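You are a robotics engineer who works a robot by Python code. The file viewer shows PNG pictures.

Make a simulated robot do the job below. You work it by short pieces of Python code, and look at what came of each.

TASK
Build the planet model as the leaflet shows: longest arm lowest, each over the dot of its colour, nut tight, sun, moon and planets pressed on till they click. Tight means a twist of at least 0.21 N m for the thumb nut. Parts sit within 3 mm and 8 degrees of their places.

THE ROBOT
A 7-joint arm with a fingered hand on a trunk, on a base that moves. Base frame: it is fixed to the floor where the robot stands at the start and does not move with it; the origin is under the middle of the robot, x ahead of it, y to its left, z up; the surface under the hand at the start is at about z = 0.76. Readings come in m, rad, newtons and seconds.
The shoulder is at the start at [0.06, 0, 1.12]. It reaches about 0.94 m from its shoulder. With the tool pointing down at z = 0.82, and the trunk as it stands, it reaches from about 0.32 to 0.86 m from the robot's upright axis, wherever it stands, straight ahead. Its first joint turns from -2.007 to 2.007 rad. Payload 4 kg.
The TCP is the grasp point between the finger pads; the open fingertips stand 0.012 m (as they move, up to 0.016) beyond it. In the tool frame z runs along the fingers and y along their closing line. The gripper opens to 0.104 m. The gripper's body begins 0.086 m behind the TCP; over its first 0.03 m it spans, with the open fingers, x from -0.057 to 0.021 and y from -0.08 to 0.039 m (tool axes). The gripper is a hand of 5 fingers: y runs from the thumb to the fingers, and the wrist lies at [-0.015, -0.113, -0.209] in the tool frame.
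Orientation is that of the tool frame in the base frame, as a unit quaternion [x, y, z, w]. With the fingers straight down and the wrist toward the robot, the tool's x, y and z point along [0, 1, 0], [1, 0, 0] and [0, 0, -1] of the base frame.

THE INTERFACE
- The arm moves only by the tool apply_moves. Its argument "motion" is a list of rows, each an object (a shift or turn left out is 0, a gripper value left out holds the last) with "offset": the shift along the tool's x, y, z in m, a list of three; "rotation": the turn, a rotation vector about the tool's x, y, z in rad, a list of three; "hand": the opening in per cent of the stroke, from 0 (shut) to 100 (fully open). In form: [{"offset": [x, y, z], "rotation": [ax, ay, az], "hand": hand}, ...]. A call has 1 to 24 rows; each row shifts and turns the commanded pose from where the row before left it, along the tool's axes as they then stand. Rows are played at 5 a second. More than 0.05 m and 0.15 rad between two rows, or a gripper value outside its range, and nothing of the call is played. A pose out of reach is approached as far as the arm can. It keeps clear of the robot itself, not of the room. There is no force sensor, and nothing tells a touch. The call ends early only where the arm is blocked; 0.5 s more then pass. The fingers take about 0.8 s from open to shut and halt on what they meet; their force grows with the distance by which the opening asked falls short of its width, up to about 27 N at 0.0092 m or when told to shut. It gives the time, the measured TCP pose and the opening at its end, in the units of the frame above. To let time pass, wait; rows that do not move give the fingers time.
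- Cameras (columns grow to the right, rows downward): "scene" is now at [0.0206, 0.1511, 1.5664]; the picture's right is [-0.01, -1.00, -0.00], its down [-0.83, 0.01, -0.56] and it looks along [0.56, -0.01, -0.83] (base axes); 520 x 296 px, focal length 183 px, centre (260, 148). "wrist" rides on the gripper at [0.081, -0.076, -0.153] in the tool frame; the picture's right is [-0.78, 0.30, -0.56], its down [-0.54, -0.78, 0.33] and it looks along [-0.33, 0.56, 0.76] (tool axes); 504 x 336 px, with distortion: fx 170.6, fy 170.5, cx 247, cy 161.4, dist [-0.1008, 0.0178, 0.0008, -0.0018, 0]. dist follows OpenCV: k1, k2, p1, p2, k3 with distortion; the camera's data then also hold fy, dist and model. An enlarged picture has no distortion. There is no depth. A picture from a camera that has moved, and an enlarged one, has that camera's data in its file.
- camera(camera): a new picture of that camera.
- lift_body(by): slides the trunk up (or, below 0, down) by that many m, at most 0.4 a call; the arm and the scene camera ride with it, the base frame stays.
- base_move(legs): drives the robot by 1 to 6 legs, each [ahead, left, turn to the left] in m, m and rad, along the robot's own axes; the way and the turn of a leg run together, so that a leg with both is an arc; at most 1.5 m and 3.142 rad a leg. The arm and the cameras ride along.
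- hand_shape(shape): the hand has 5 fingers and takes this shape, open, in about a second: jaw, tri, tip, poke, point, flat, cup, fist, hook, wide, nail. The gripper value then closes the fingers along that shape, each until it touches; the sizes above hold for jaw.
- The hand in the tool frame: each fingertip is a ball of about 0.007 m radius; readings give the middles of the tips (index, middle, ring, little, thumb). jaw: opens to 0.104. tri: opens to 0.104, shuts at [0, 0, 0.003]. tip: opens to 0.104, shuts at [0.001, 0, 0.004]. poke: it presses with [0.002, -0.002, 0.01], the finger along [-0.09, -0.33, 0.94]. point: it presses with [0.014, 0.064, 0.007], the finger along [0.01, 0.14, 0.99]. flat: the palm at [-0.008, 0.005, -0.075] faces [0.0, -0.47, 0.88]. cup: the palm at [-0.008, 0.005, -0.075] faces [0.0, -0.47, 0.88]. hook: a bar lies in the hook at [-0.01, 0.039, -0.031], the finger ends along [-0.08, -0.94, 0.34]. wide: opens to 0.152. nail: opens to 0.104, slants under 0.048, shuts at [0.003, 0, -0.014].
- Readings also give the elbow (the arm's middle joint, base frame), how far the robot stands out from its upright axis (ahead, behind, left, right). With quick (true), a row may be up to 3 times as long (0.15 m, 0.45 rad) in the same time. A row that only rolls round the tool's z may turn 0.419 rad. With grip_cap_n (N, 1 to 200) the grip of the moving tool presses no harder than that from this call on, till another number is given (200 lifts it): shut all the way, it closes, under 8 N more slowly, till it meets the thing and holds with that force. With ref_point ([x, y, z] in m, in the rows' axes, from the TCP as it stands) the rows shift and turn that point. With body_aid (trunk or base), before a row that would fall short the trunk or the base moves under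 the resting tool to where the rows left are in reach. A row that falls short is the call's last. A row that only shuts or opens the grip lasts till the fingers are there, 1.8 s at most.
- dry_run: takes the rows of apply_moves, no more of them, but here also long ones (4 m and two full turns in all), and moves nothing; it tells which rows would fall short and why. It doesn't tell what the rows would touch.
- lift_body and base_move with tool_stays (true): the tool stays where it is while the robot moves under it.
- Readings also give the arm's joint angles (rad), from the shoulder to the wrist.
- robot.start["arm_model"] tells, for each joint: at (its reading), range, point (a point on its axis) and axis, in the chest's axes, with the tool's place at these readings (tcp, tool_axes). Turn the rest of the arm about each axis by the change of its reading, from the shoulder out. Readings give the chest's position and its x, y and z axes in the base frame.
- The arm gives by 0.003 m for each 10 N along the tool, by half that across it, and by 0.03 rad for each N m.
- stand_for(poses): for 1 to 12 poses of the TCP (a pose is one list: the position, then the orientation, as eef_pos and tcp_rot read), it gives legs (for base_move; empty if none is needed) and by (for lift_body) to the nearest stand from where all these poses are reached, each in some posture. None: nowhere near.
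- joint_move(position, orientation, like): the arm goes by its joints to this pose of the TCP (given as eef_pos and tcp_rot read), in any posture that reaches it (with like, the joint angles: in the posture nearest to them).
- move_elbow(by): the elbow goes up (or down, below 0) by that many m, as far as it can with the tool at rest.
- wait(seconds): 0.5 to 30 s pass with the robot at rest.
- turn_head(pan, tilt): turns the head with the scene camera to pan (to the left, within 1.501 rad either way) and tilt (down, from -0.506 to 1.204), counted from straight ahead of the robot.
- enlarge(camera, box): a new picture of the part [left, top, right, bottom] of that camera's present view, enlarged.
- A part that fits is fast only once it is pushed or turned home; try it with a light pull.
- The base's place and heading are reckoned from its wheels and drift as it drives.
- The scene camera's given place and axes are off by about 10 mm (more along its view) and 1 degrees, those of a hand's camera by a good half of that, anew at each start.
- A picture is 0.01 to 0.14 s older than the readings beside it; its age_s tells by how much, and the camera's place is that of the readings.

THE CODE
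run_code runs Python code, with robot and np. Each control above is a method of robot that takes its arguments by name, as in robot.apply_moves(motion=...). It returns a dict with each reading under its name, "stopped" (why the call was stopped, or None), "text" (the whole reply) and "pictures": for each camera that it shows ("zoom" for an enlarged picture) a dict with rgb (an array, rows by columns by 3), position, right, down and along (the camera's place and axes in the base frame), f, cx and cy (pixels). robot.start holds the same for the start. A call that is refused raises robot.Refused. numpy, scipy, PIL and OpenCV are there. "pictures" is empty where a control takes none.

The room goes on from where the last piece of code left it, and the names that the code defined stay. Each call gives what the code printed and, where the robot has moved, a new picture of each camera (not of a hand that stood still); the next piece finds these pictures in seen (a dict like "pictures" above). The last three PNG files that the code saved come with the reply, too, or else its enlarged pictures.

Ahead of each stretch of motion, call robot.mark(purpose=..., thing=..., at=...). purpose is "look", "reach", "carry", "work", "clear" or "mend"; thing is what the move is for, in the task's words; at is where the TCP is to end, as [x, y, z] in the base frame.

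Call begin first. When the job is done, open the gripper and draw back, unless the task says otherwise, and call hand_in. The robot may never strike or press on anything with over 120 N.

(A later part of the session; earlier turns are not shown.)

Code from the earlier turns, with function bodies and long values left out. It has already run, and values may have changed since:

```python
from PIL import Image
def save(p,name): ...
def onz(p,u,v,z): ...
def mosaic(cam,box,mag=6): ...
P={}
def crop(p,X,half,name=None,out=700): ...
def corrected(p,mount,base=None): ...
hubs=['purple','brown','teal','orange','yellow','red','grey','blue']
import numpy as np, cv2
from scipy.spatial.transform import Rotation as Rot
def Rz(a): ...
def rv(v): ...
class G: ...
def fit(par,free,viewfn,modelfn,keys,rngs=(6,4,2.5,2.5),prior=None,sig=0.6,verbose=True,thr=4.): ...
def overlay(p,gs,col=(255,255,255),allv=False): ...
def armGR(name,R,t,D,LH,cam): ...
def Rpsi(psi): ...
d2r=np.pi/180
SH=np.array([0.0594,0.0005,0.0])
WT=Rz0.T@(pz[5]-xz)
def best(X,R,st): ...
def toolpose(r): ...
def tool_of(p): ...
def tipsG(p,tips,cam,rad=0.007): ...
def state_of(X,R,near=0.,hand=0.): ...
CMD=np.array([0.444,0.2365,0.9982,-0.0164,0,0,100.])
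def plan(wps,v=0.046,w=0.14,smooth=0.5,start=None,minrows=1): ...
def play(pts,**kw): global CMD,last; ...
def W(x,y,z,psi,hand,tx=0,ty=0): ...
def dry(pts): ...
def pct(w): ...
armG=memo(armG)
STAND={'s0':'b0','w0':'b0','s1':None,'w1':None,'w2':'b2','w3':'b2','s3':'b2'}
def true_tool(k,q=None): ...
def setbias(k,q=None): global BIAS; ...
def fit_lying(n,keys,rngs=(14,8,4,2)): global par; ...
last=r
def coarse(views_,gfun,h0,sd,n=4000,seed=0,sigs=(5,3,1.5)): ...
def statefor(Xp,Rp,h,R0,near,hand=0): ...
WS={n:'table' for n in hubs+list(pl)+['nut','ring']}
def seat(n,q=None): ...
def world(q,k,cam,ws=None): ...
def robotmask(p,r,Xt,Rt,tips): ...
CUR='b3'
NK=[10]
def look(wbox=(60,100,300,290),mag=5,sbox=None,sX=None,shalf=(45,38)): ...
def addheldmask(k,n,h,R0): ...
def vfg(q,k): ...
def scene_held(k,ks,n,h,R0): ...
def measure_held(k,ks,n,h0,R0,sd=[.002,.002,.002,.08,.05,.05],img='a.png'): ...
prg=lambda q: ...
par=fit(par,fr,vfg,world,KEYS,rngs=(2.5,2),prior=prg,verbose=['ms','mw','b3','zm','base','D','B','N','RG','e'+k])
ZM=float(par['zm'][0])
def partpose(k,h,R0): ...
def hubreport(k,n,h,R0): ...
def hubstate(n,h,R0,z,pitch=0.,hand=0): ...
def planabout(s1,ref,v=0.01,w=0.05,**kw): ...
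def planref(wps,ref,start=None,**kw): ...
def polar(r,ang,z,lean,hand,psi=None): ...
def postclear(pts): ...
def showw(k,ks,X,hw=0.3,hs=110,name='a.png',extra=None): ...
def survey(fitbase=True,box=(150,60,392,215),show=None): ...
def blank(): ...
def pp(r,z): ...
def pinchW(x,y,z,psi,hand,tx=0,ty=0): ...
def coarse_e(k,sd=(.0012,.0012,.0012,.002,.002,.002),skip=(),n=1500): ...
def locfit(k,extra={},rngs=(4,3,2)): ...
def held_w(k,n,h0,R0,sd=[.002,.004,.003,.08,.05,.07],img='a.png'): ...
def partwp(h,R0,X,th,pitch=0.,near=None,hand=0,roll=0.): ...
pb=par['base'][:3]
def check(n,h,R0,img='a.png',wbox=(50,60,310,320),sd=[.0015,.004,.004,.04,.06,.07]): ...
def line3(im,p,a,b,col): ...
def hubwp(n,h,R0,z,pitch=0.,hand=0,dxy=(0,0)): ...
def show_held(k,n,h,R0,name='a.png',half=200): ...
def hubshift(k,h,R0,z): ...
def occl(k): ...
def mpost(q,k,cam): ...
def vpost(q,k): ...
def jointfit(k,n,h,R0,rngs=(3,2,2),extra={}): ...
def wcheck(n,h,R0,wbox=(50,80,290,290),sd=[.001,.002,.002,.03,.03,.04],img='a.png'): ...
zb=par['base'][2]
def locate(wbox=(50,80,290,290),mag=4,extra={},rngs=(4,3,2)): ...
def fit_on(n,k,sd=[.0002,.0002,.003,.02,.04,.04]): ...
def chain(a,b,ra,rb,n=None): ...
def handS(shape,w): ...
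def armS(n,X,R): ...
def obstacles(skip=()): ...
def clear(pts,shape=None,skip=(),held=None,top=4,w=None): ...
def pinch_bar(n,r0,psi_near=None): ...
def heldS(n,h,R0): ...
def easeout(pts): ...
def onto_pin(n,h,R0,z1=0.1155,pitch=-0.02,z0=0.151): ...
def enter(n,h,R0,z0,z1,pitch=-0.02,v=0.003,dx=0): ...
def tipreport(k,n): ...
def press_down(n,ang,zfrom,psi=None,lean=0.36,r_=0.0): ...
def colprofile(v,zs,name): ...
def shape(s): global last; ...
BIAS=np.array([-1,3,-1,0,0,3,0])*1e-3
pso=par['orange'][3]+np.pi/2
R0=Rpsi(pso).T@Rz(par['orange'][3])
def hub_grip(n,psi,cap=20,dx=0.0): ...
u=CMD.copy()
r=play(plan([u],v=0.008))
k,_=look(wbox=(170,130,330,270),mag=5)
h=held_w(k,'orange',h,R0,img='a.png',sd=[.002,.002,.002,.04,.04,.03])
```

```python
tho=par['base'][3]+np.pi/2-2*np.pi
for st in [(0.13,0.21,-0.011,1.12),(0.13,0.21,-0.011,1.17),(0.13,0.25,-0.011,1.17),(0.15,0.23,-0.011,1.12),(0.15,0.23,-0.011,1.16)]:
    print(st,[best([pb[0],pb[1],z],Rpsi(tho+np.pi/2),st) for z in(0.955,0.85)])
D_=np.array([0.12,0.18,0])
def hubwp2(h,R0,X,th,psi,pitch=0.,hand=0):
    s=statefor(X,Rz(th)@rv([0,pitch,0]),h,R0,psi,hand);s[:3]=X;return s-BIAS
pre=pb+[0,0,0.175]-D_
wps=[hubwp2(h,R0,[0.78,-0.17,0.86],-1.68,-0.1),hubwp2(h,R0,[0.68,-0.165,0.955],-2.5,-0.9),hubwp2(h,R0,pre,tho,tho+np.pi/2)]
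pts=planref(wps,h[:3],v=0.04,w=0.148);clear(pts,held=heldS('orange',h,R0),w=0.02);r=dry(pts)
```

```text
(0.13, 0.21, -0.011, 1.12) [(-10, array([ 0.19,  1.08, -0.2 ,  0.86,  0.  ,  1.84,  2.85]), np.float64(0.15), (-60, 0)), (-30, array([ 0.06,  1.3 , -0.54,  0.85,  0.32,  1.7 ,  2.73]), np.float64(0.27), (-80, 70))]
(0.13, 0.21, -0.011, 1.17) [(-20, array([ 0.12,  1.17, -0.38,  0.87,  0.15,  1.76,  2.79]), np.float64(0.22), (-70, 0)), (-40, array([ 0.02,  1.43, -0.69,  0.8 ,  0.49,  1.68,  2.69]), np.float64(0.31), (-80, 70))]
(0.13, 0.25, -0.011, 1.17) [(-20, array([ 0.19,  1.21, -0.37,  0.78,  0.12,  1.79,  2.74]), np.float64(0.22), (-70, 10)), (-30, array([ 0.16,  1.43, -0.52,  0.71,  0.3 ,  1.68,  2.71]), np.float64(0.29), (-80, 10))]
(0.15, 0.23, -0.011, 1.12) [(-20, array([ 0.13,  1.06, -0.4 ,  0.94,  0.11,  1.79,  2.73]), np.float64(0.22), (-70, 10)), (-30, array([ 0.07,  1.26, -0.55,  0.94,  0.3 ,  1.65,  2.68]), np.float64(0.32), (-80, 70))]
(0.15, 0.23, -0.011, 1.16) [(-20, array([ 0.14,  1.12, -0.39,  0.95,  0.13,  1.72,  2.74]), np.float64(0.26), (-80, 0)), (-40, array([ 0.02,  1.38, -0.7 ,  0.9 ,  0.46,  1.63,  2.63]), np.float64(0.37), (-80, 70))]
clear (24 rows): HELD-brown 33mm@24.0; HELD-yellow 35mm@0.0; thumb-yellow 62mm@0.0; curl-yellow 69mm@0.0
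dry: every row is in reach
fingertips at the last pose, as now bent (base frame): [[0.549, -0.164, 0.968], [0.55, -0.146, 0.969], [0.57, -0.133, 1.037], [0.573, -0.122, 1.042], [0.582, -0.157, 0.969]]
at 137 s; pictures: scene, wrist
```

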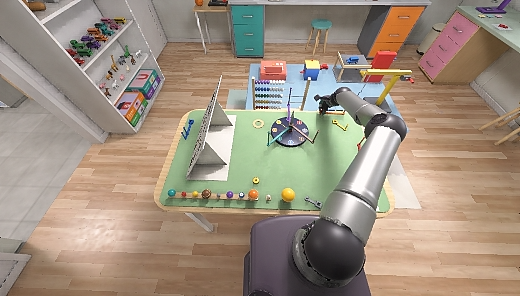

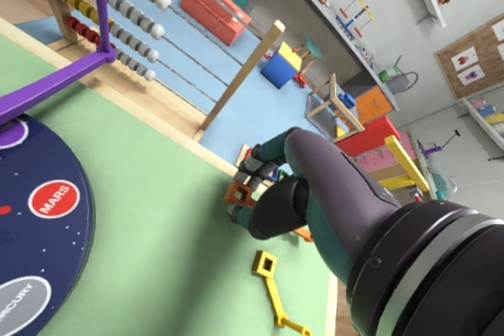

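```python
D_=np.array([0.11,0.18,0]);pre=pb+[0,0,0.175]-D_
wps[-1]=hubwp2(h,R0,pre,tho,tho+np.pi/2)
pts=planref(wps,h[:3],v=0.04,w=0.148);print(len(pts))
r=play(pts);print(r['fingertips'],r['elbow'])
def newstand():
    global CUR
    n='b%d'%(int(CUR[1:])+1);par[n]=par[CUR].copy();CUR=n
def basemove(legs,**kw):
    "drive; afterwards re-anchor the book-kept command to the readings"
    global CMD,last
    m0=state_of(*tool_of(robot.camera(camera='wrist')['pictures']['wrist']),CMD[3]);d0=m0-CMD
    r=robot.base_move(legs=legs,**kw);last=r
    m=state_of(*tool_of(robot.camera(camera='wrist')['pictures']['wrist']),CMD[3]);d0[:3]=np.clip(d0[:3],-.001,.001)
    CMD[:6]=m[:6]-d0[:6];newstand();BIAS[:3]=d0[:3]
    print('base',r['robot x, y, heading'],'tcp',m[:4],r['text'].split('\n')[-1],r['stopped']);return r
r=basemove([[0.108,0.181,0]])
```

```text
25
t 142.6 rows 24 meas-cmd mm [-1.4  3.8  1.6] mrad [-3. -2.  6.] w 0.018 q [0.323, 1.037, 0.038, 0.873, -0.175, 1.862, 2.896] ["joints allow a turn about the tool's z of: [0.175, -6.109]"] 
[[0.0087, 0.0143, 0.0038], [-0.0088, 0.0153, 0.0045], [-0.0251, -0.005, -0.0653], [-0.0367, -0.0054, -0.0692], [0.0003, -0.0179, 0.0022]] [0.3702, -0.0493, 1.3021]
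base [0.1383, 0.229, -0.016] tcp [ 0.6871  0.0287  0.9725 -3.1991] head pan, tilt: [-0.014, 0.976] None
at 145 s; pictures: scene, wrist
```

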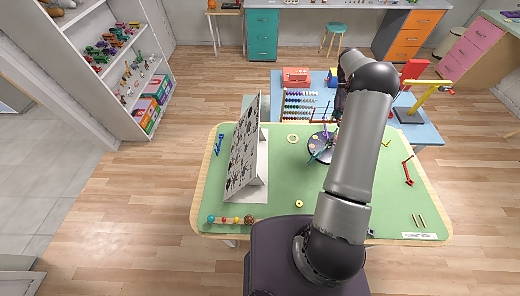

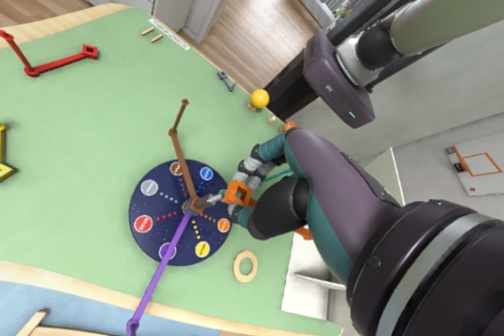

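```python
def restand(box=(170,80,460,245)):
    NK[0]+=1;ks='s%d'%NK[0];P[ks]=mosaic('scene',box,5);STAND[ks]=CUR;par['e'+ks]=np.zeros(6);P[ks]['cs']=0.5;P[ks]['ws']=dict(WS)
    X,R=toolpose(last);P[ks]['mask']=robotmask(vfg(par,ks),last,X,R,np.array(last['fingertips']))
    par.update(fit(par,{CUR:[.01,.01,.01],'e'+ks:[.0007]*3+[.001]*3},vfg,world,[ks],rngs=(8,5,3,2),verbose=[CUR]));return ks
ks=restand()
k,h=wcheck('orange',h,R0,wbox=(90,110,330,320),sd=[.001,.002,.002,.04,.04,.03])
```

```text
n {'s45': 910} med|r| 0.24
  b4 [ 0.0002  0.0019 -0.0024] sd [0.0008 0.0008 0.001 ]
n {'w46': 48} med|r| 0.25
  h [ 0.0011 -0.0007  0.0129  0.0232  0.0213 -0.0177] sd [0.0005 0.0005 0.0009 0.0153 0.0076 0.0035]
h [ 0.0011 -0.0007  0.0129  0.0231  0.0211 -0.0176]
BIAS mm [ 1.  -1.   1.2] mrad [-5.3  1.6  6.5]
hub in arm axes: off mm [ 2.35 -4.94] over disk 175.5 (seat 51.4) roll,pitch(+=far end down),yaw mrad [-21.   6.  17.]
at 145 s; pictures: a.png
```

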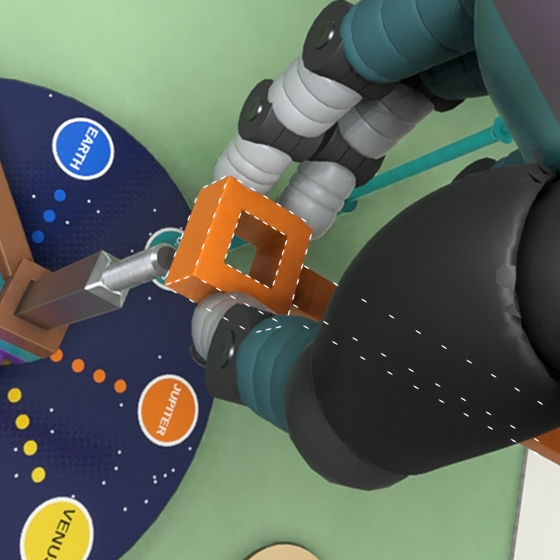

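```python
def down_to_chamfer(n,h,R0,z1=0.1175):
    pts=planref([hubwp(n,h,R0,0.156),hubwp(n,h,R0,z1)],h[:3],v=0.009,w=0.03,smooth=0.4)
    return play(pts)
r=down_to_chamfer('orange',h,R0);print(r['fingertips'])
k,h=wcheck('orange',h,R0,wbox=(90,110,330,320),sd=[.001,.001,.001,.02,.02,.02])
```

```text
t 146.8 rows 8 meas-cmd mm [-1.9  2.5  0.2] mrad [-3.  2.  4.] w 0.0179 q [0.326, 1.124, 0.024, 0.89, -0.159, 1.782, 2.909] ["joints allow a turn about the tool's z of: [0.349, -6.283]"] 
[[0.0085, 0.015, 0.0039], [-0.0095, 0.0146, 0.0025], [-0.0251, -0.005, -0.0653], [-0.0367, -0.0054, -0.0692], [0.001, -0.0185, 0.0025]]
n {'w47': 49} med|r| 0.41
  h [ 0.0014 -0.0009  0.0125  0.0093  0.0323  0.0152] sd [0.0005 0.0005 0.001  0.0168 0.0072 0.0034]
h [ 0.0015 -0.0009  0.0124  0.0087  0.0326  0.015 ]
BIAS mm [-0.4 -0.5  0.9] mrad [-4.9  4.7  5.7]
hub in arm axes: off mm [-0.    1.31] over disk 117.7 (seat 51.4) roll,pitch(+=far end down),yaw mrad [ 14.   9. -32.]
at 147 s; pictures: scene, wrist, a.png
```

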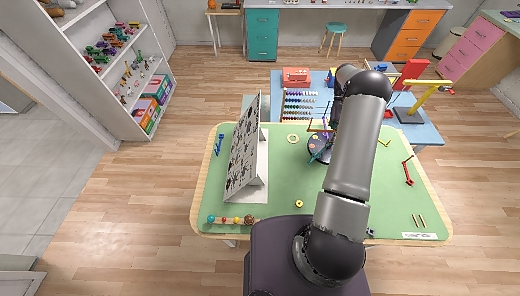

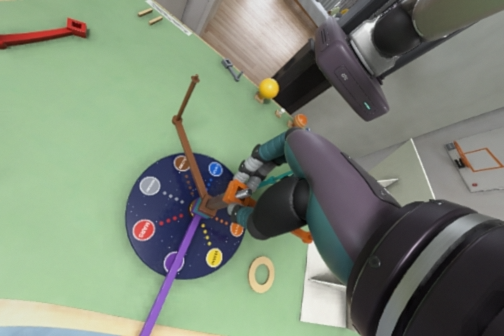

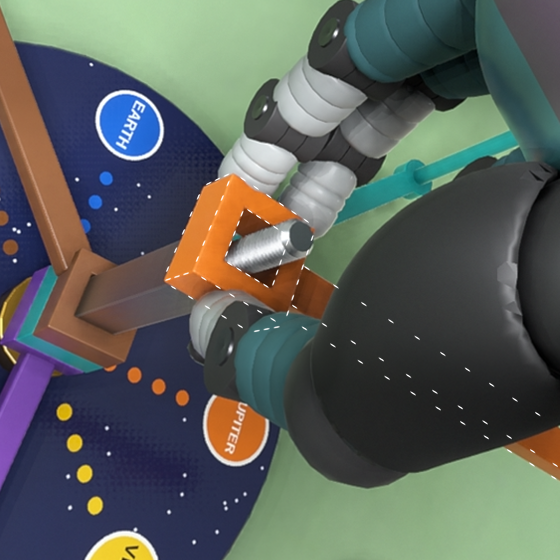

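```python
def slide(n,h,R0,z2):
    p1=planref([hubwp(n,h,R0,0.1155),hubwp(n,h,R0,0.1065)],h[:3],v=0.003,w=0.03,smooth=0)
    r=play(p1);m=state_of(*toolpose(r),CMD[3])
    if (m-CMD-BIAS)[2]>0.003: print('stuck?');return False
    s=CMD.copy();s[2]+=z2-0.1065
    pts=plan([s],v=0.01,smooth=0.6);clear(pts,skip=('post',),w=0.02);play(pts);return True
ok=slide('orange',h,R0,0.066);print(last['fingertips'])
k,h=wcheck('orange',h,R0,wbox=(90,90,360,320),sd=[.001,.001,.001,.03,.03,.02],img=None)
showw(k,None,pb+[0,0,0.11],hw=0.55)
```

```text
t 148.1 rows 5 meas-cmd mm [-0.9  1.7  1.7] mrad [-0.  2.  8.] w 0.0184 q [0.325, 1.133, 0.026, 0.899, -0.169, 1.749, 2.88] ["joints allow a turn about the tool's z of: [0.349, -6.283]"] 
clear (6 rows): thumb-brown 12mm@6.0; index-brown 13mm@6.0; thumb-teal 24mm@6.0; index-teal 25mm@6.0
t 151.1 rows 6 meas-cmd mm [-0.8  0.2 -0. ] mrad [-0.  3.  7.] w 0.0181 q [0.321, 1.21, 0.016, 0.88, -0.161, 1.691, 2.883] ["joints allow a turn about the tool's z of: [0.349, -2.269]"] 
[[0.0085, 0.015, 0.0039], [-0.0095, 0.0146, 0.0025], [-0.0251, -0.005, -0.0653], [-0.0367, -0.0054, -0.0692], [0.0001, -0.0181, 0.0031]]
n {'w48': 33} med|r| 0.47
  h [ 0.0018 -0.0018  0.01    0.0472  0.0608 -0.0256] sd [0.0007 0.0007 0.0014 0.0275 0.0087 0.0041]
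h [ 0.0018 -0.002   0.0101  0.0543  0.0611 -0.0269]
BIAS mm [ 0.3 -1.9 -0.3] mrad [-3.4  4.9  7.5]
hub in arm axes: off mm [-1.59 -1.73] over disk 66.9 (seat 51.4) roll,pitch(+=far end down),yaw mrad [-45.  28.  43.]
at 155 s; pictures: scene, wrist, a.png
```

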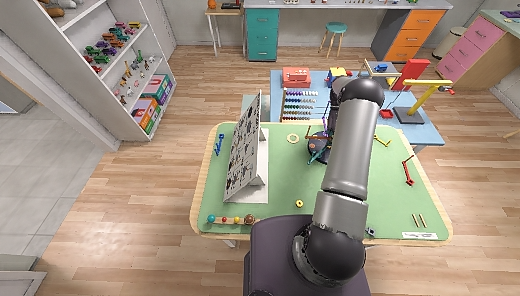

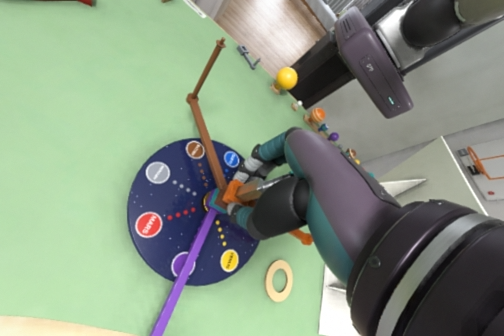

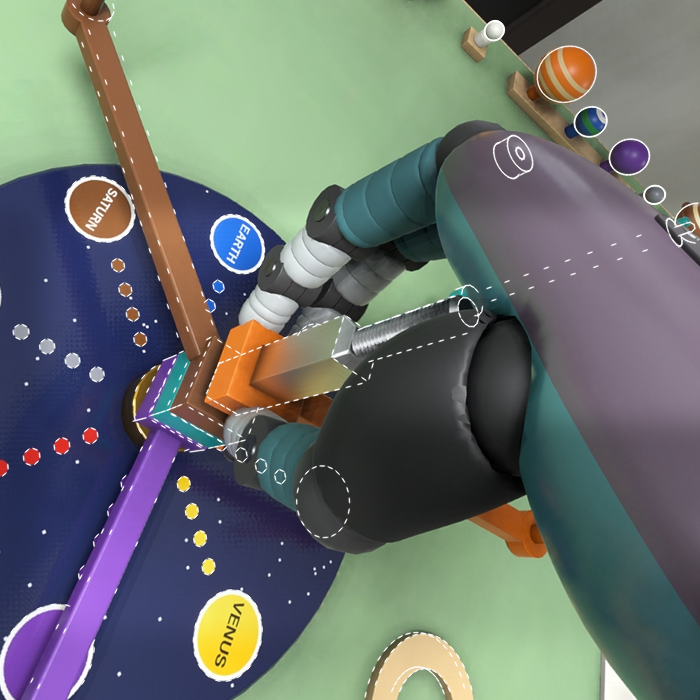

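```python
X,R=true_tool(k);z0=X[2];hb=X[2]-0.0128-zb;print('hub over disk',hb)
s=CMD.copy();s[2]-=hb-0.0514;b0=BIAS.copy()
r=play(plan([s],v=0.004,smooth=0.4));print(r['fingertips'])
WS['orange']='on';par['dorange']=np.array([0,0,0.002,0,0,0.02])
for n_ in('purple','teal','brown'): par['d'+n_]=np.array([0,0,0,0,0,0.01])
k=locate(wbox=(90,90,360,320));print('bias change',np.round((BIAS-b0)*1e3,1));fit_on('orange',k)
showw(k,None,pb+[0,0,0.06],hw=0.25)
```

```text
hub over disk 0.06434156048717565
t 158.8 rows 5 meas-cmd mm [-1.8  0.8  1.3] mrad [-0.  2.  8.] w 0.0181 q [0.333, 1.225, 0.042, 0.883, -0.183, 1.672, 2.899] ["joints allow a turn about the tool's z of: [0.349, -2.269]"] 
[[0.0085, 0.015, 0.0039], [-0.0095, 0.0146, 0.0025], [-0.0251, -0.005, -0.0653], [-0.0367, -0.0054, -0.0692], [0.0001, -0.0181, 0.0031]]
BIAS mm [-0.1 -1.4  0.8] mrad [-2.5  3.4  7.7]
bias change [-0.4  0.5  1.1  0.9 -1.6  0.2  0. ]
orange off seat mm [0.1 0.1 1.4] yaw,roll,pitch mrad [13. 20. 15.]
at 162 s; pictures: scene, wrist, a.png
```

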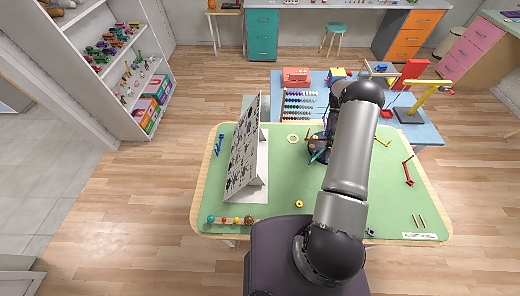

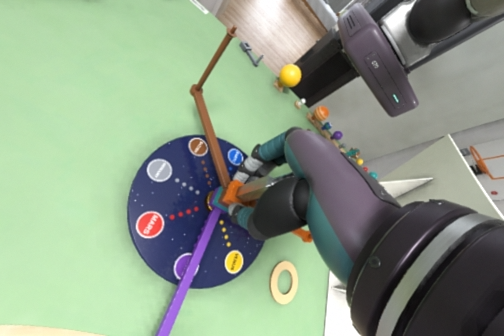

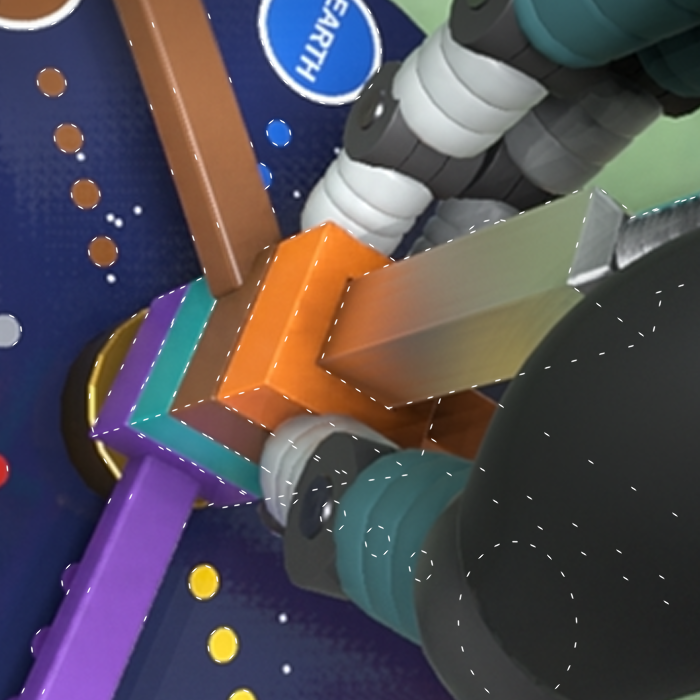

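```python
BIAS=b0.copy();par['dorange']=np.array([0,0,0.001,0,0,0.03])
def leave_post(op,top=0.965):
    o=CMD.copy();o[6]=op;u=o.copy();u[2]=top-BIAS[2]
    return np.vstack([CMD,o]),u
op=pct(0.035);p0,u=leave_post(op)
psr=par['red'][3]-3*np.pi/4;rx,ry=par['red'][:2];print(psr,CMD[3])
robot.mark(purpose='clear',thing='orange (Jupiter) arm',at=list(u[:3]))
p1=plan([u,W(0.58,-0.14,0.975,(psr+CMD[3])/2,op),W(rx+0.01,ry+0.02,0.87,psr,op),W(rx,ry,ZM+0.04,psr,op)],start=p0[-1],v=0.042,smooth=0.4)
pts=easeout(np.vstack([p0,p1[1:]]));clear(pts[2:]);dry(pts)
robot.mark(purpose='reach',thing='red (Mars) arm',at=[rx,ry,ZM+0.014])
r=play(pts)
k=locate(wbox=(0,20,330,336),extra={'red':[.001,.001,0,.005,0,0]});print(par['red'])
showw(k,None,[rx+0.02,ry,ZM],hw=0.7)
```

```text
-2.575637117013611 -3.1808952048845405
clear (15 rows): thumb-post 9mm@0.3; index-post 11mm@0.3; curl-post 12mm@0.3; thumb-orange 14mm@0.0
dry: every row is in reach
fingertips at the last pose, as now bent (base frame): [[0.469, -0.318, 0.804], [0.46, -0.304, 0.805], [0.468, -0.28, 0.873], [0.462, -0.269, 0.878], [0.493, -0.294, 0.805]]
t 169.0 rows 17 meas-cmd mm [-4.5 -0.1  1.6] mrad [-2. -1.  4.] w 0.0354 q [0.838, 1.192, -0.103, 1.112, -0.651, 1.023, 2.087] ["joints allow a turn about the tool's z of: [1.047, -3.665]"] 
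BIAS mm [-5.2  1.6  1.5] mrad [-4.7 -1.5  5.4]
[ 0.4806 -0.3064  0.7666 -0.2195  0.      0.    ]
at 169 s; pictures: scene, wrist, a.png
```

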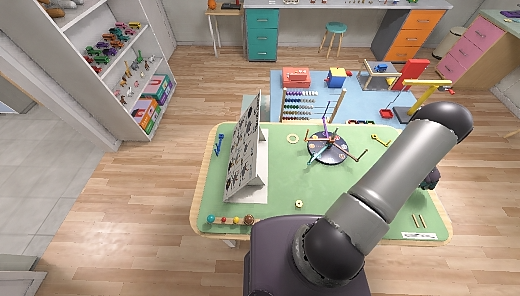

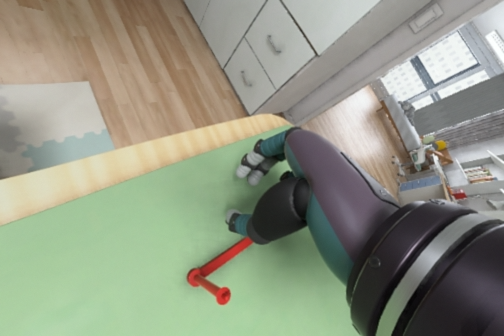

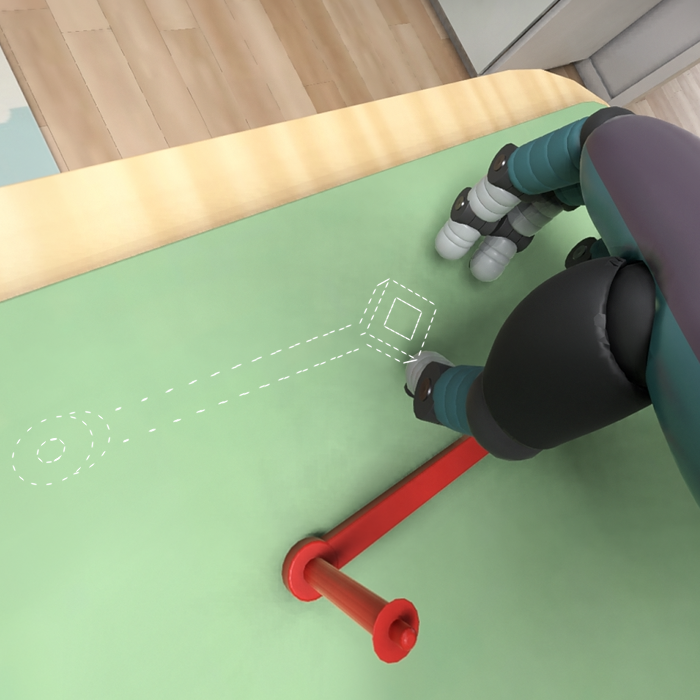

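```python
ims=[]
for kk in ['s0','s19','w23','s45','w46','w47']:
    v=vfg(par,kk);c=crop(v,np.array([0.53,-0.31,0.79]),110 if kk[0]=='s' else 200,out=400)
    im=overlay(c,[armG('red',np.r_[par['red'][:2],ZM,par['red'][3:]],par['D'],par['LHred'],c['position'])]);cv2.putText(im,kk,(5,20),0,0.7,(0,0,0),2);ims.append(im)
Image.fromarray(np.vstack([np.hstack(ims[:3]),np.hstack(ims[3:])])).save('a.png')
print(last['eef_pos'],CMD,last['robot x, y, heading'])
z=mosaic('scene',[385,140,460,245],6);save(z,'b.png')
```

```text
[0.4761, -0.305, 0.808] [ 0.4806 -0.3049  0.8064 -2.5722 -0.0049 -0.0075 33.6538] [0.1384, 0.2292, -0.016]
at 169 s; pictures: a.png, b.png
```

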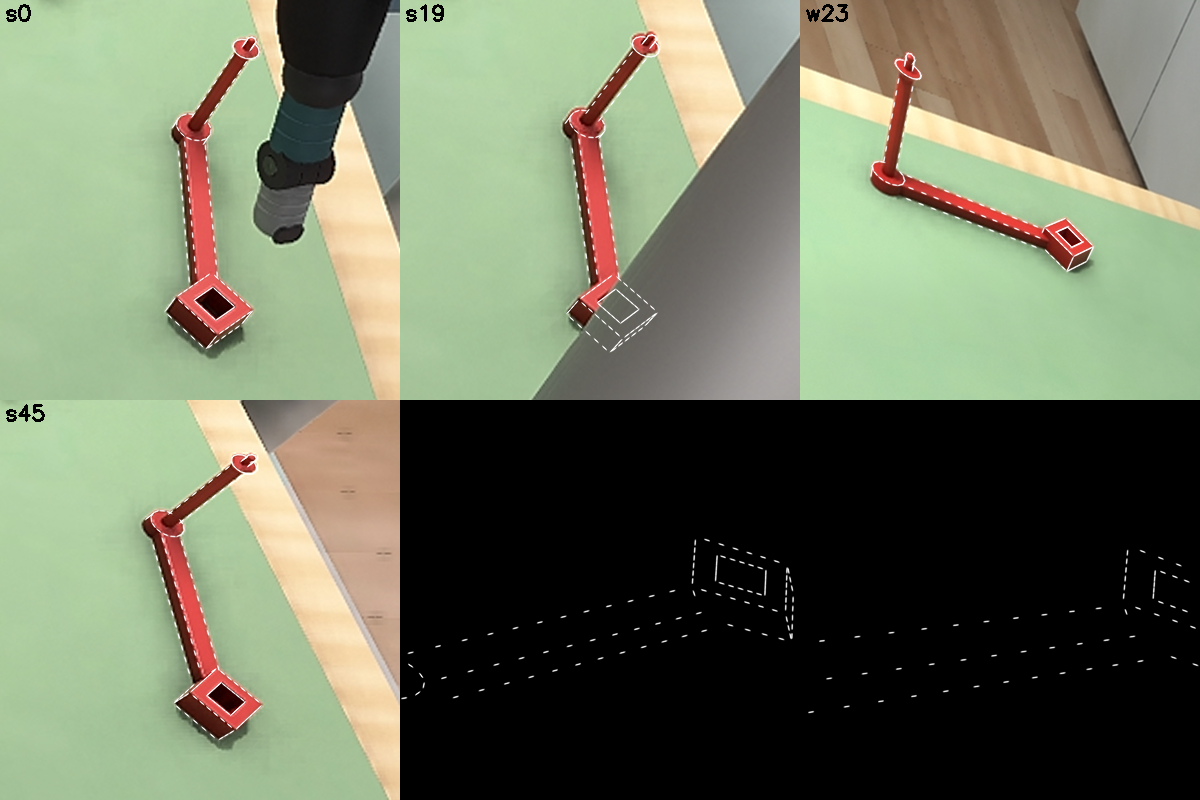

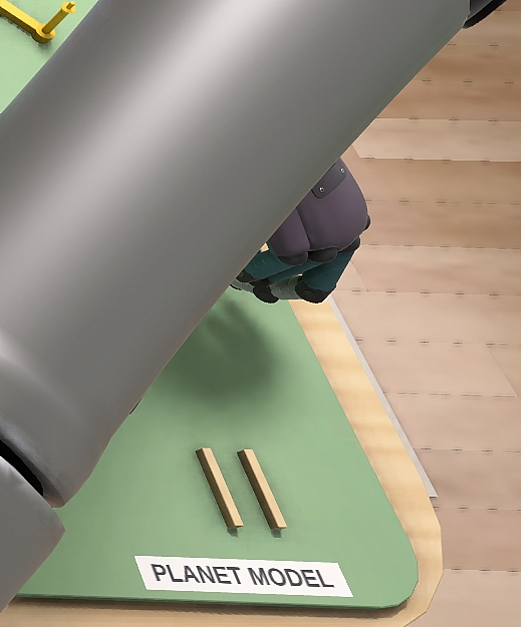

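```python
par['e'+k]=np.zeros(6);v=vfg(par,k)
s45=vfg(par,'s45');s0=vfg(par,'s0')
edge=[onz(s0,*uv,ZM) for uv in [(1290,395),(1340,540),(1412,790)]];print(edge)
im=v['rgb'].copy();line3(im,v,edge[0],edge[2],(255,0,0))
c=crop(v,np.array([rx+0.02,ry,ZM]),P[k]['f']*0.7,out=700)
print('boss',onz(c,311,568,ZM+0.008),'flange',onz(c,395,630,ZM+0.068),'bar',onz(c,480,447,ZM+0.0076),'mat edge',onz(c,0,303,ZM),onz(c,560,116,ZM))
zz=corrected(z,par['ms'],par[CUR]);im2=overlay(zz,tipsG(P[k],last['fingertips'],zz['position'])+world(par,k,zz['position']));line3(im2,zz,edge[0],edge[2],(255,0,0))
Image.fromarray(im2).save('b.png');Image.fromarray(cv2.resize(im,None,fx=.5,fy=.5)).save('a.png')
```

```text
[array([ 0.6408, -0.3869,  0.7661]), array([ 0.485 , -0.3796,  0.7661]), array([ 0.2723, -0.3594,  0.7661])]
boss [ 0.5497 -0.2572  0.7741] flange [ 0.5495 -0.2555  0.8341] bar [ 0.4772 -0.2445  0.7737] mat edge [ 0.583  -0.3755  0.7661] [ 0.3062 -0.3557  0.7661]
at 169 s; pictures: b.png, a.png
```

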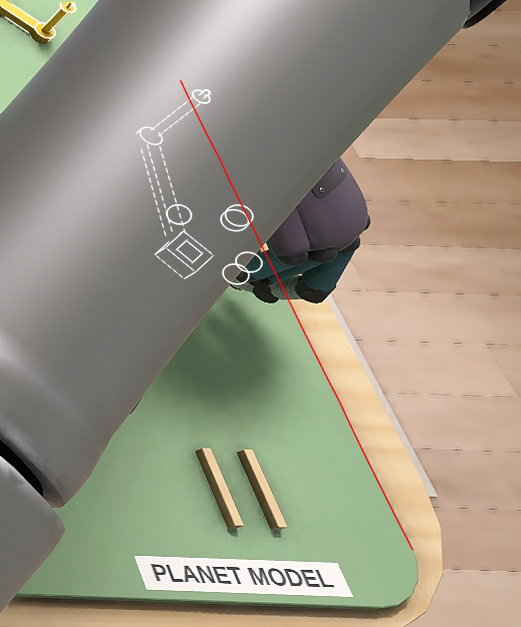

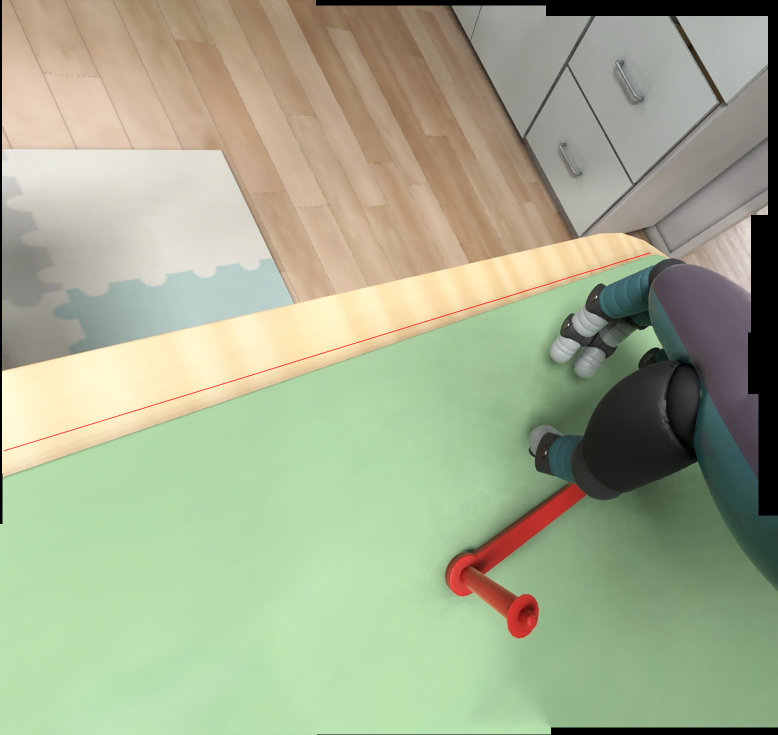

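```python
def refind(n,k,guess,sd=(.004,.004,.04)):
    v=vfg(par,k);R_=Rz(guess[2])
    hh=coarse([v],lambda h,c:armGR(n,rv(h[3:])@R_,h[:3],par['D'],par['LH'+n],c),[guess[0],guess[1],ZM,0,0,0],[sd[0],sd[1],1e-4,1e-4,1e-4,sd[2]],n=2000)
    par[n]=np.array([hh[0],hh[1],ZM,guess[2]+hh[5],0,0]);fit_lying(n,[k],rngs=(4,3,2))
refind('red',k,(0.4455,-0.2388,-0.17));setbias(k)
psr=par['red'][3]-3*np.pi/4;rx,ry=par['red'][:2]
robot.mark(purpose='mend',thing='red (Mars) arm',at=[rx,ry,ZM+0.014])
pts=easeout(plan([W((rx+0.476)/2,(ry-0.305)/2,ZM+0.048,psr,op),W(rx,ry,ZM+0.04,psr,op)],v=0.025));clear(pts)
r=play(pts)
k,_=look(wbox=(100,120,330,336),mag=4);refind('red',k,par['red'][[0,1,3]],sd=(.002,.002,.02));setbias(k)
showw(k,None,[rx+0.04,ry,ZM],hw=0.5)
```

```text
n {'w50': 82} med|r| 0.49
  red [ 0.4445 -0.24    0.7661 -0.1423  0.      0.    ] sd [0.0001 0.0003 0.0029]
BIAS mm [-5.6  2.2  1.8] mrad [-4.8 -1.2  5.6]
clear (5 rows): thumb-red 17mm@5.0; index-red 17mm@5.0; curl-red 54mm@3.3; wrist-red 74mm@0.0
t 170.6 rows 5 meas-cmd mm [-1.1  0.4  4.1] mrad [-4.  2.  4.] w 0.0354 q [0.775, 1.044, -0.133, 1.459, -0.735, 0.841, 2.196] ["joints allow a turn about the tool's z of: [1.571, -0.698]"] 
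n {'w51': 119} med|r| 0.43
  red [ 0.4449 -0.2411  0.7661 -0.1508  0.      0.    ] sd [0.     0.0001 0.0008]
BIAS mm [-3.   1.6  2.3] mrad [-4.5  2.5  4. ]
at 171 s; pictures: scene, wrist, a.png
```

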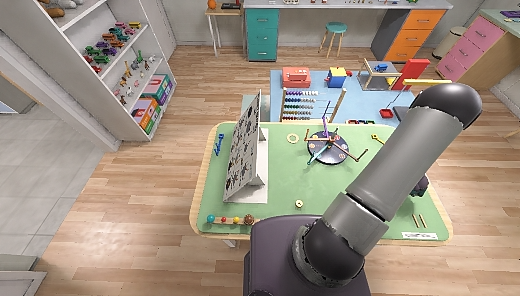

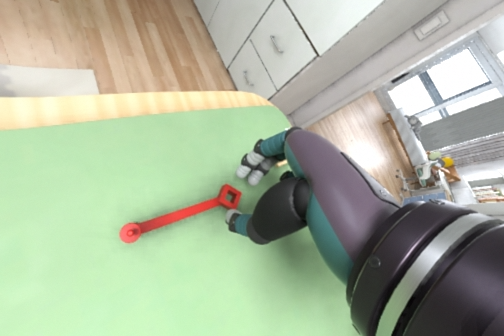

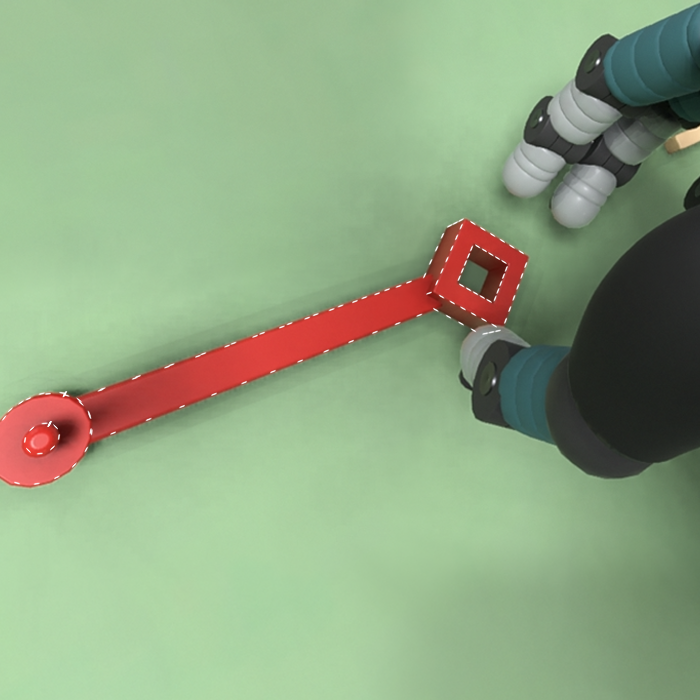

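```python
def relfix(n,k):
    "let the view's position float so that the lying arm fits in size too"
    par.update(fit(par,{'e'+k:[.0015]*3+[.001]*3,n:[.002,.002,0,.01,0,0]},vfg,lambda q,kk,c:[armG(n,np.r_[q[n][:2],q['zm'][0],q[n][3:]],q['D'],q['LH'+n],c)],[k],rngs=(3,2),verbose=False,thr=2.5));setbias(k)
relfix('red',k)
psr=par['red'][3]-3*np.pi/4
R0=hub_grip('red',psr,dx=-0.001)
thr_=par['base'][3]-np.pi/4;ps1=psr+(thr_-par['red'][3]);print(ps1)
h=np.array([0.002,-0.001,0.013,0,0,0])
robot.mark(purpose='carry',thing='red (Mars) arm',at=[pb[0],pb[1],0.863])
u=CMD.copy();u[2]+=0.012;p0=plan([u],v=0.007,smooth=0)
BIAS=np.array([-1.,0,0.8,-4,3,6,0])*1e-3
wps=[hubwp2(h,R0,[rx+0.01,ry+0.015,0.85],par['red'][3],psr),hubwp2(h,R0,[0.53,-0.14,0.955],(thr_+par['red'][3])/2,psr),hubwp2(h,R0,pb+[-0.025,-0.028,0.175],thr_,ps1),hubwp2(h,R0,pb+[0,0,0.156],thr_,ps1)]
pts=easeout(np.vstack([p0,planref(wps,h[:3],start=p0[-1],v=0.04)[1:]]));clear(pts,held=heldS('red',h,R0),w=0.02);dry(pts)
r=play(pts);print(r['fingertips'])
k,h=wcheck('red',h,R0,wbox=(60,110,330,320),sd=[.001,.002,.002,.04,.04,.04])
```

```text
BIAS mm [-3.   1.6  2. ] mrad [-4.5  2.4  4. ]
t 172.6 rows 5 meas-cmd mm [-1.6  2.1  2.7] mrad [-3. -2. -5.] w 0.0202 q [0.761, 1.101, -0.152, 1.447, -0.735, 0.801, 2.238] ["joints allow a turn about the tool's z of: [1.571, -6.283]"] 
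[[0.009, 0.0167, 0.0037], [-0.0094, 0.0153, 0.004], [-0.0251, -0.0082, -0.0562], [-0.0372, -0.0086, -0.0622], [0.0003, -0.0224, 0.0036]]
-3.200847509276119
clear (16 rows): HELD-post 0mm@16.0; thumb-post 16mm@16.0; index-post 17mm@16.0; HELD-brown 25mm@10.7
dry: every row is in reach
fingertips at the last pose, as now bent (base frame): [[0.669, 0.019, 0.949], [0.671, 0.036, 0.95], [0.69, 0.051, 1.018], [0.691, 0.063, 1.023], [0.702, 0.025, 0.95]]
t 178.3 rows 16 meas-cmd mm [ 1.8 -0.3 -1.1] mrad [-3. -1.  5.] w 0.0155 q [0.311, 1.059, 0.01, 0.895, -0.169, 1.81, 2.901] ["joints allow a turn about the tool's z of: [0.349, -6.109]"] 
[[0.0084, 0.0139, 0.0046], [-0.0087, 0.0131, 0.0035], [-0.0253, -0.0038, -0.065], [-0.0376, -0.0054, -0.0708], [-0.0004, -0.0192, 0.0028]]
n {'w52': 100} med|r| 0.55
  h [ 0.0007 -0.0017  0.014  -0.0024 -0.0258  0.0191] sd [0.0001 0.0001 0.0002 0.0018 0.0021 0.0012]
h [ 0.0006 -0.0016  0.0141 -0.002  -0.0272  0.0184]
BIAS mm [ 4.6 -1.2  0.8] mrad [-2.  -1.8  6. ]
hub in arm axes: off mm [4.11 4.68] over disk 154.9 (seat 64.6) roll,pitch(+=far end down),yaw mrad [ 15.  17. -16.]
at 178 s; pictures: scene, wrist, a.png
```

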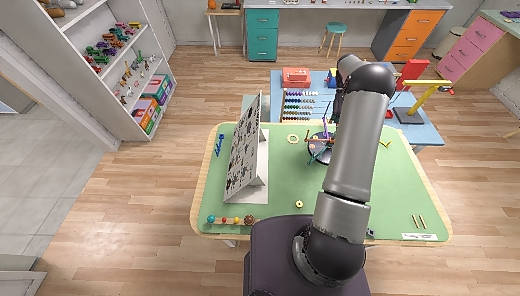

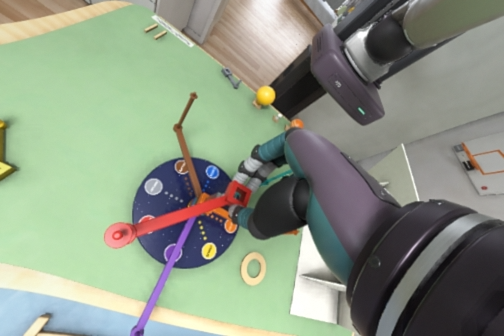

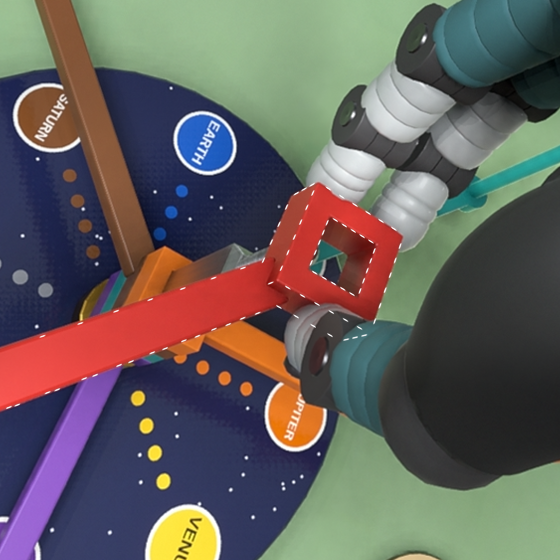

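```python
r=onto_pin('red',h,R0,z1=0.1175,pitch=0,z0=0.152);print(r['fingertips'])
k,h=wcheck('red',h,R0,wbox=(60,110,330,320),sd=[.001,.001,.001,.02,.02,.02])
```

```text
t 180.8 rows 7 meas-cmd mm [0.  2.2 1.5] mrad [2. 1. 6.] w 0.0154 q [0.295, 1.079, -0.005, 0.974, -0.178, 1.707, 2.911] ["joints allow a turn about the tool's z of: [0.524, -6.283]"] 
[[0.0084, 0.0139, 0.0046], [-0.0087, 0.0131, 0.0035], [-0.0253, -0.0038, -0.065], [-0.0376, -0.0054, -0.0708], [-0.0006, -0.0197, 0.004]]
n {'w53': 105} med|r| 0.57
  h [ 0.0008 -0.002   0.0139 -0.0016 -0.0292  0.0234] sd [0.0001 0.0001 0.0002 0.0018 0.0019 0.0012]
h [ 0.0008 -0.002   0.0139 -0.0015 -0.0294  0.0234]
BIAS mm [2.1 0.  1.2] mrad [0.8 0.4 7.6]
hub in arm axes: off mm [-2.36 -0.92] over disk 118.0 (seat 64.6) roll,pitch(+=far end down),yaw mrad [ 2.  4. -2.]
at 184 s; pictures: scene, wrist, a.png
```

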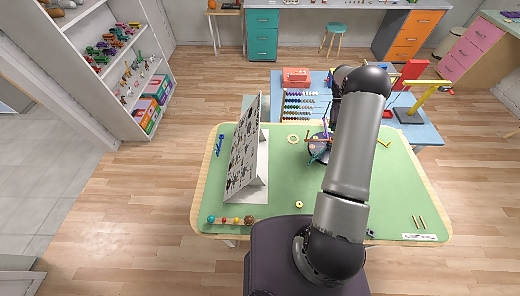

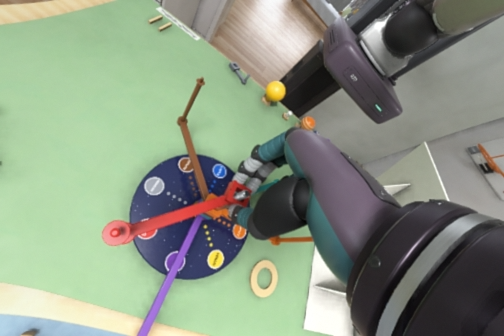

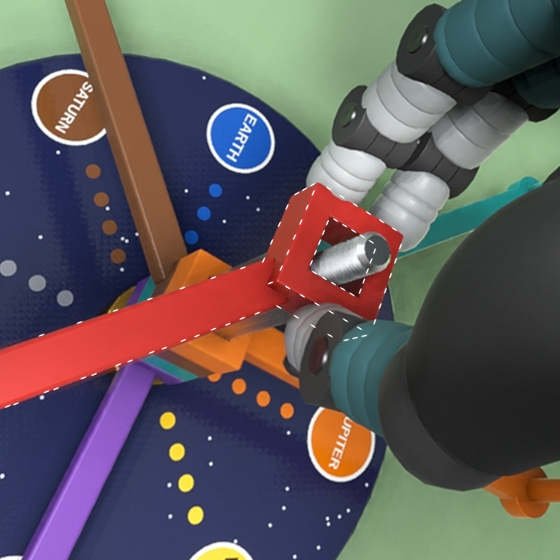

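```python
BIAS[:2]+=[0.0005,-0.0002];b0=BIAS.copy()
ok=slide('red',h,R0,0.0646-0.002);print(ok,last['fingertips'])
def seated(n,wbox=(60,90,360,330)):
    WS[n]='on';par['d'+n]=np.zeros(6)
    for n_ in hubs:
        if WS[n_]=='on': par['d'+n_]=np.zeros(6)
    k=locate(wbox=wbox);print('bias change',np.round((BIAS-b0)*1e3,1));fit_on(n,k,sd=[.0002,.0002,.002,.02,.02,.02]);showw(k,None,seat(n)[:3],hw=0.3);BIAS[:]=b0;return k
k=seated('red')
```

```text
t 186.6 rows 5 meas-cmd mm [-2.3  1.2 -0. ] mrad [-0.  6.  7.] w 0.0155 q [0.295, 1.103, -0.009, 0.962, -0.175, 1.695, 2.911] ["joints allow a turn about the tool's z of: [0.524, -6.283]"] 
clear (6 rows): thumb-orange -1mm@6.0; index-orange 3mm@6.0; thumb-brown 10mm@6.0; index-brown 13mm@6.0
t 188.8 rows 6 meas-cmd mm [-1.3  0.   4. ] mrad [-3.  4.  5.] w 0.0161 q [0.291, 1.178, -0.019, 0.948, -0.168, 1.634, 2.918] ["joints allow a turn about the tool's z of: [0.524, -2.269]"] 
True [[0.0084, 0.0139, 0.0046], [-0.0087, 0.0131, 0.0035], [-0.0253, -0.0038, -0.065], [-0.0376, -0.0054, -0.0708], [-0.0004, -0.019, 0.0029]]
BIAS mm [ 2.9 -0.5  3. ] mrad [-1.2  5.   6.7]
bias change [ 0.2 -0.3  1.8 -2.   4.5 -0.9  0. ]
red off seat mm [ 0.  -0.2 -0.2] yaw,roll,pitch mrad [ 9.  5. -1.]
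at 189 s; pictures: scene, wrist, a.png
```

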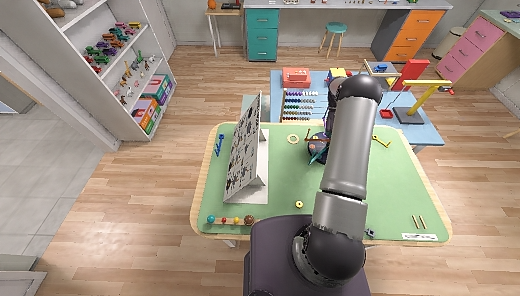

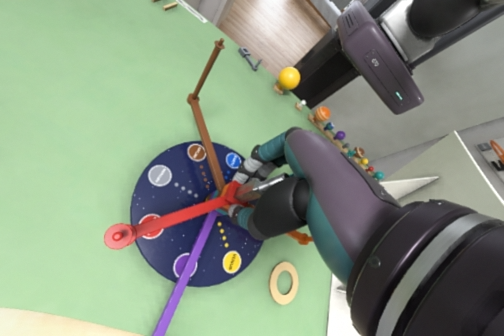

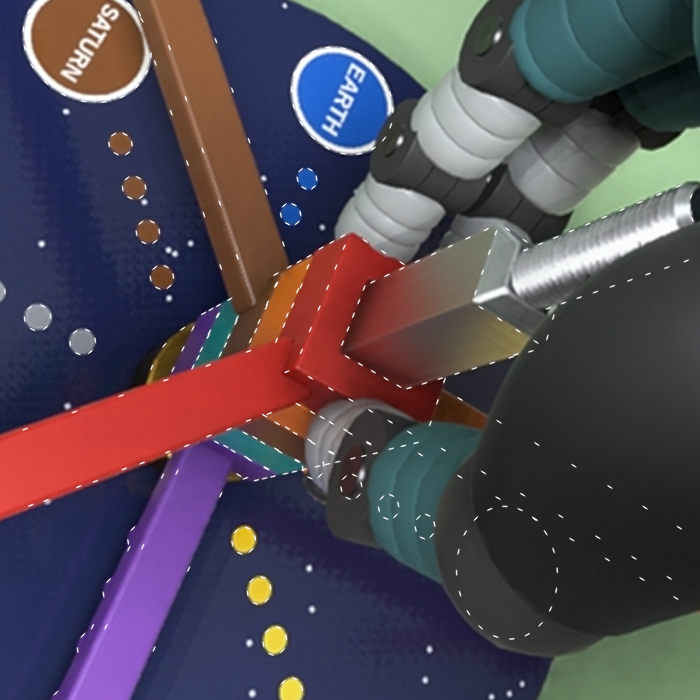

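```python
s0raw=corrected(robot.start['pictures']['scene'],par['ms']+par['es0'],par['b0'])
for uv in[(255,318),(277,337),(300,330),(312,305)]: print(onz(s0raw,165+uv[0]/7,180+uv[1]/7,0))
bx_,by_=par['blue'][:2];psb=par['blue'][3]+np.pi/2-2*np.pi;print(par['blue'],psb)
for st in [(0.025,0.68,-0.016,1.12),(0.025,0.68,-0.016,1.04),(0.025,0.66,-0.016,1.02),(0.035,0.68,-0.016,1.04)]:
    print(st,[best(X,Rpsi(psb),st) for X in([bx_,by_,0.78],[bx_,by_,0.86],[0.60,0.50,1.09])])
print(robot.stand_for(poses=[[bx_,by_,0.78,*Rot.from_matrix(Rpsi(psb)).as_quat()]])['text'])
blank()
```

```text
[0.3385 0.6259 0.    ]
[0.3178 0.5975 0.    ]
[0.3248 0.5725 0.    ]
[0.3515 0.5626 0.    ]
[0.7769 0.5821 0.7666 3.0616 0.     0.    ] -1.6508163161445353
(0.025, 0.68, -0.016, 1.12) [(0, array([-0.04,  1.71, -0.  ,  0.1 , -0.65,  1.44,  1.8 ]), np.float64(0.07), (-80, 80)), (0, array([-0.04,  1.46,  0.  ,  0.36, -0.65,  1.43,  1.81]), np.float64(0.33), (-80, 80)), (-30, array([-0.4 ,  0.69, -0.83,  1.36, -0.15,  1.14,  1.43]), np.float64(0.87), (-80, 70))]
(0.025, 0.68, -0.016, 1.04) [(0, array([-0.04,  1.46,  0.  ,  0.36, -0.65,  1.43,  1.81]), np.float64(0.33), (-80, 80)), (0, array([-0.04,  1.34,  0.  ,  0.38, -0.64,  1.52,  1.74]), np.float64(0.35), (-80, 80)), (-30, array([-0.4 ,  0.63, -0.87,  1.21, -0.16,  1.31,  1.34]), np.float64(0.69), (-80, 60))]
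(0.025, 0.66, -0.016, 1.02) [(0, array([-0.07,  1.43,  0.  ,  0.37, -0.64,  1.47,  1.81]), np.float64(0.33), (-80, 80)), (0, array([-0.07,  1.32, -0.  ,  0.35, -0.64,  1.57,  1.74]), np.float64(0.32), (-80, 80)), (-30, array([-0.43,  0.61, -0.87,  1.17, -0.17,  1.38,  1.35]), np.float64(0.63), (-80, 50))]
(0.035, 0.68, -0.016, 1.04) [(0, array([-0.04,  1.4 ,  0.  ,  0.5 , -0.66,  1.38,  1.85]), np.float64(0.46), (-80, 80)), (0, array([-0.04,  1.27,  0.  ,  0.51, -0.65,  1.46,  1.78]), np.float64(0.47), (-80, 80)), (-30, array([-0.43,  0.61, -0.9 ,  1.25, -0.16,  1.3 ,  1.34]), np.float64(0.71), (-80, 60))]
legs: [[0.075, 0.675, 0.0]]
by: 0.0
at 189 s; pictures: scene, wrist, a.png
```

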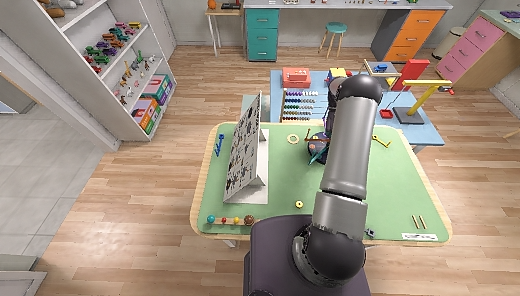

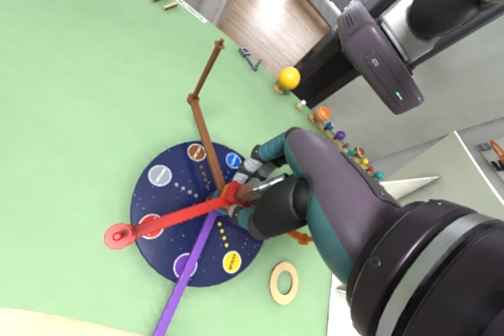

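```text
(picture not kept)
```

```python
for n_ in hubs:
    if WS[n_]=='on': par['d'+n_]=np.array([0,0,0,0,0,0.01])
thl=par['blue'][3];dl=np.array([np.cos(thl),np.sin(thl)]);rod=par['blue'][:2]+par['LHblue'][2]*dl;print(rod)
op=pct(0.035);p0,u=leave_post(op);psd=-75*d2r;op2=pct(0.026)
robot.mark(purpose='clear',thing='red (Mars) arm',at=list(u[:3]))
p1=plan([u,W(0.64,0.20,1.075,-2.5,op),W(0.63,0.44,1.095,-1.7,op2),W(0.65,0.58,1.0,psd,op2)],start=p0[-1],v=0.044,smooth=0.5)
pts=np.vstack([p0,p1[1:]]);clear(pts[3:],top=5);dry(pts)
robot.mark(purpose='reach',thing='blue (Earth) arm',at=[*rod,ZM+0.03])
r=play(pts);print(r['elbow'])
def armclear(r=None):
    r=r or last;X,R=toolpose(r);sh=np.array(r['chest position'])+np.array(r['chest axes']).T@SH;el=np.array(r['elbow']);wr=X+R@WT
    S=np.vstack([chain(sh,el,.06,.06),chain(el,wr,.058,.045)]);o={k:(np.linalg.norm(S[:,None,:3]-O[None,:,:3],axis=2)-S[:,3:]-O[None,:,3]).min() for k,O in obstacles().items()}
    k_=min(o,key=o.get);u_=(wr-sh)/np.linalg.norm(wr-sh);e=el-(sh+wr)/2;up=np.array([0,0,1.])-u_*u_[2];up/=np.linalg.norm(up)
    print('arm clear',k_,'%.0f mm'%(o[k_]*1e3),'swivel right %.0f deg'%np.degrees(np.arctan2(e@np.cross(u_,up),e@up)))
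armclear()
```

```text
[0.6553 0.5919]
clear (16 rows): thumb-post 10mm@0.0; index-post 16mm@0.0; curl-post 35mm@0.0; thumb-leaflet 38mm@9.3; index-leaflet 40mm@10.3
dry: every row is in reach
fingertips at the last pose, as now bent (base frame): [[0.659, 0.569, 0.995], [0.643, 0.566, 0.995], [0.623, 0.578, 1.064], [0.611, 0.576, 1.07], [0.642, 0.599, 0.996]]
t 194.0 rows 19 meas-cmd mm [ 2.2  0.4 -0.8] mrad [-0. -6.  7.] w 0.0274 q [-0.656, 0.96, 0.414, 0.998, -0.819, 1.707, 2.372] ["joints allow a turn about the tool's z of: [0.524, -4.363]"] 
[0.4268, 0.4039, 1.3211]
arm clear leaflet 154 mm swivel right 19 deg
at 194 s; pictures: scene, wrist
```

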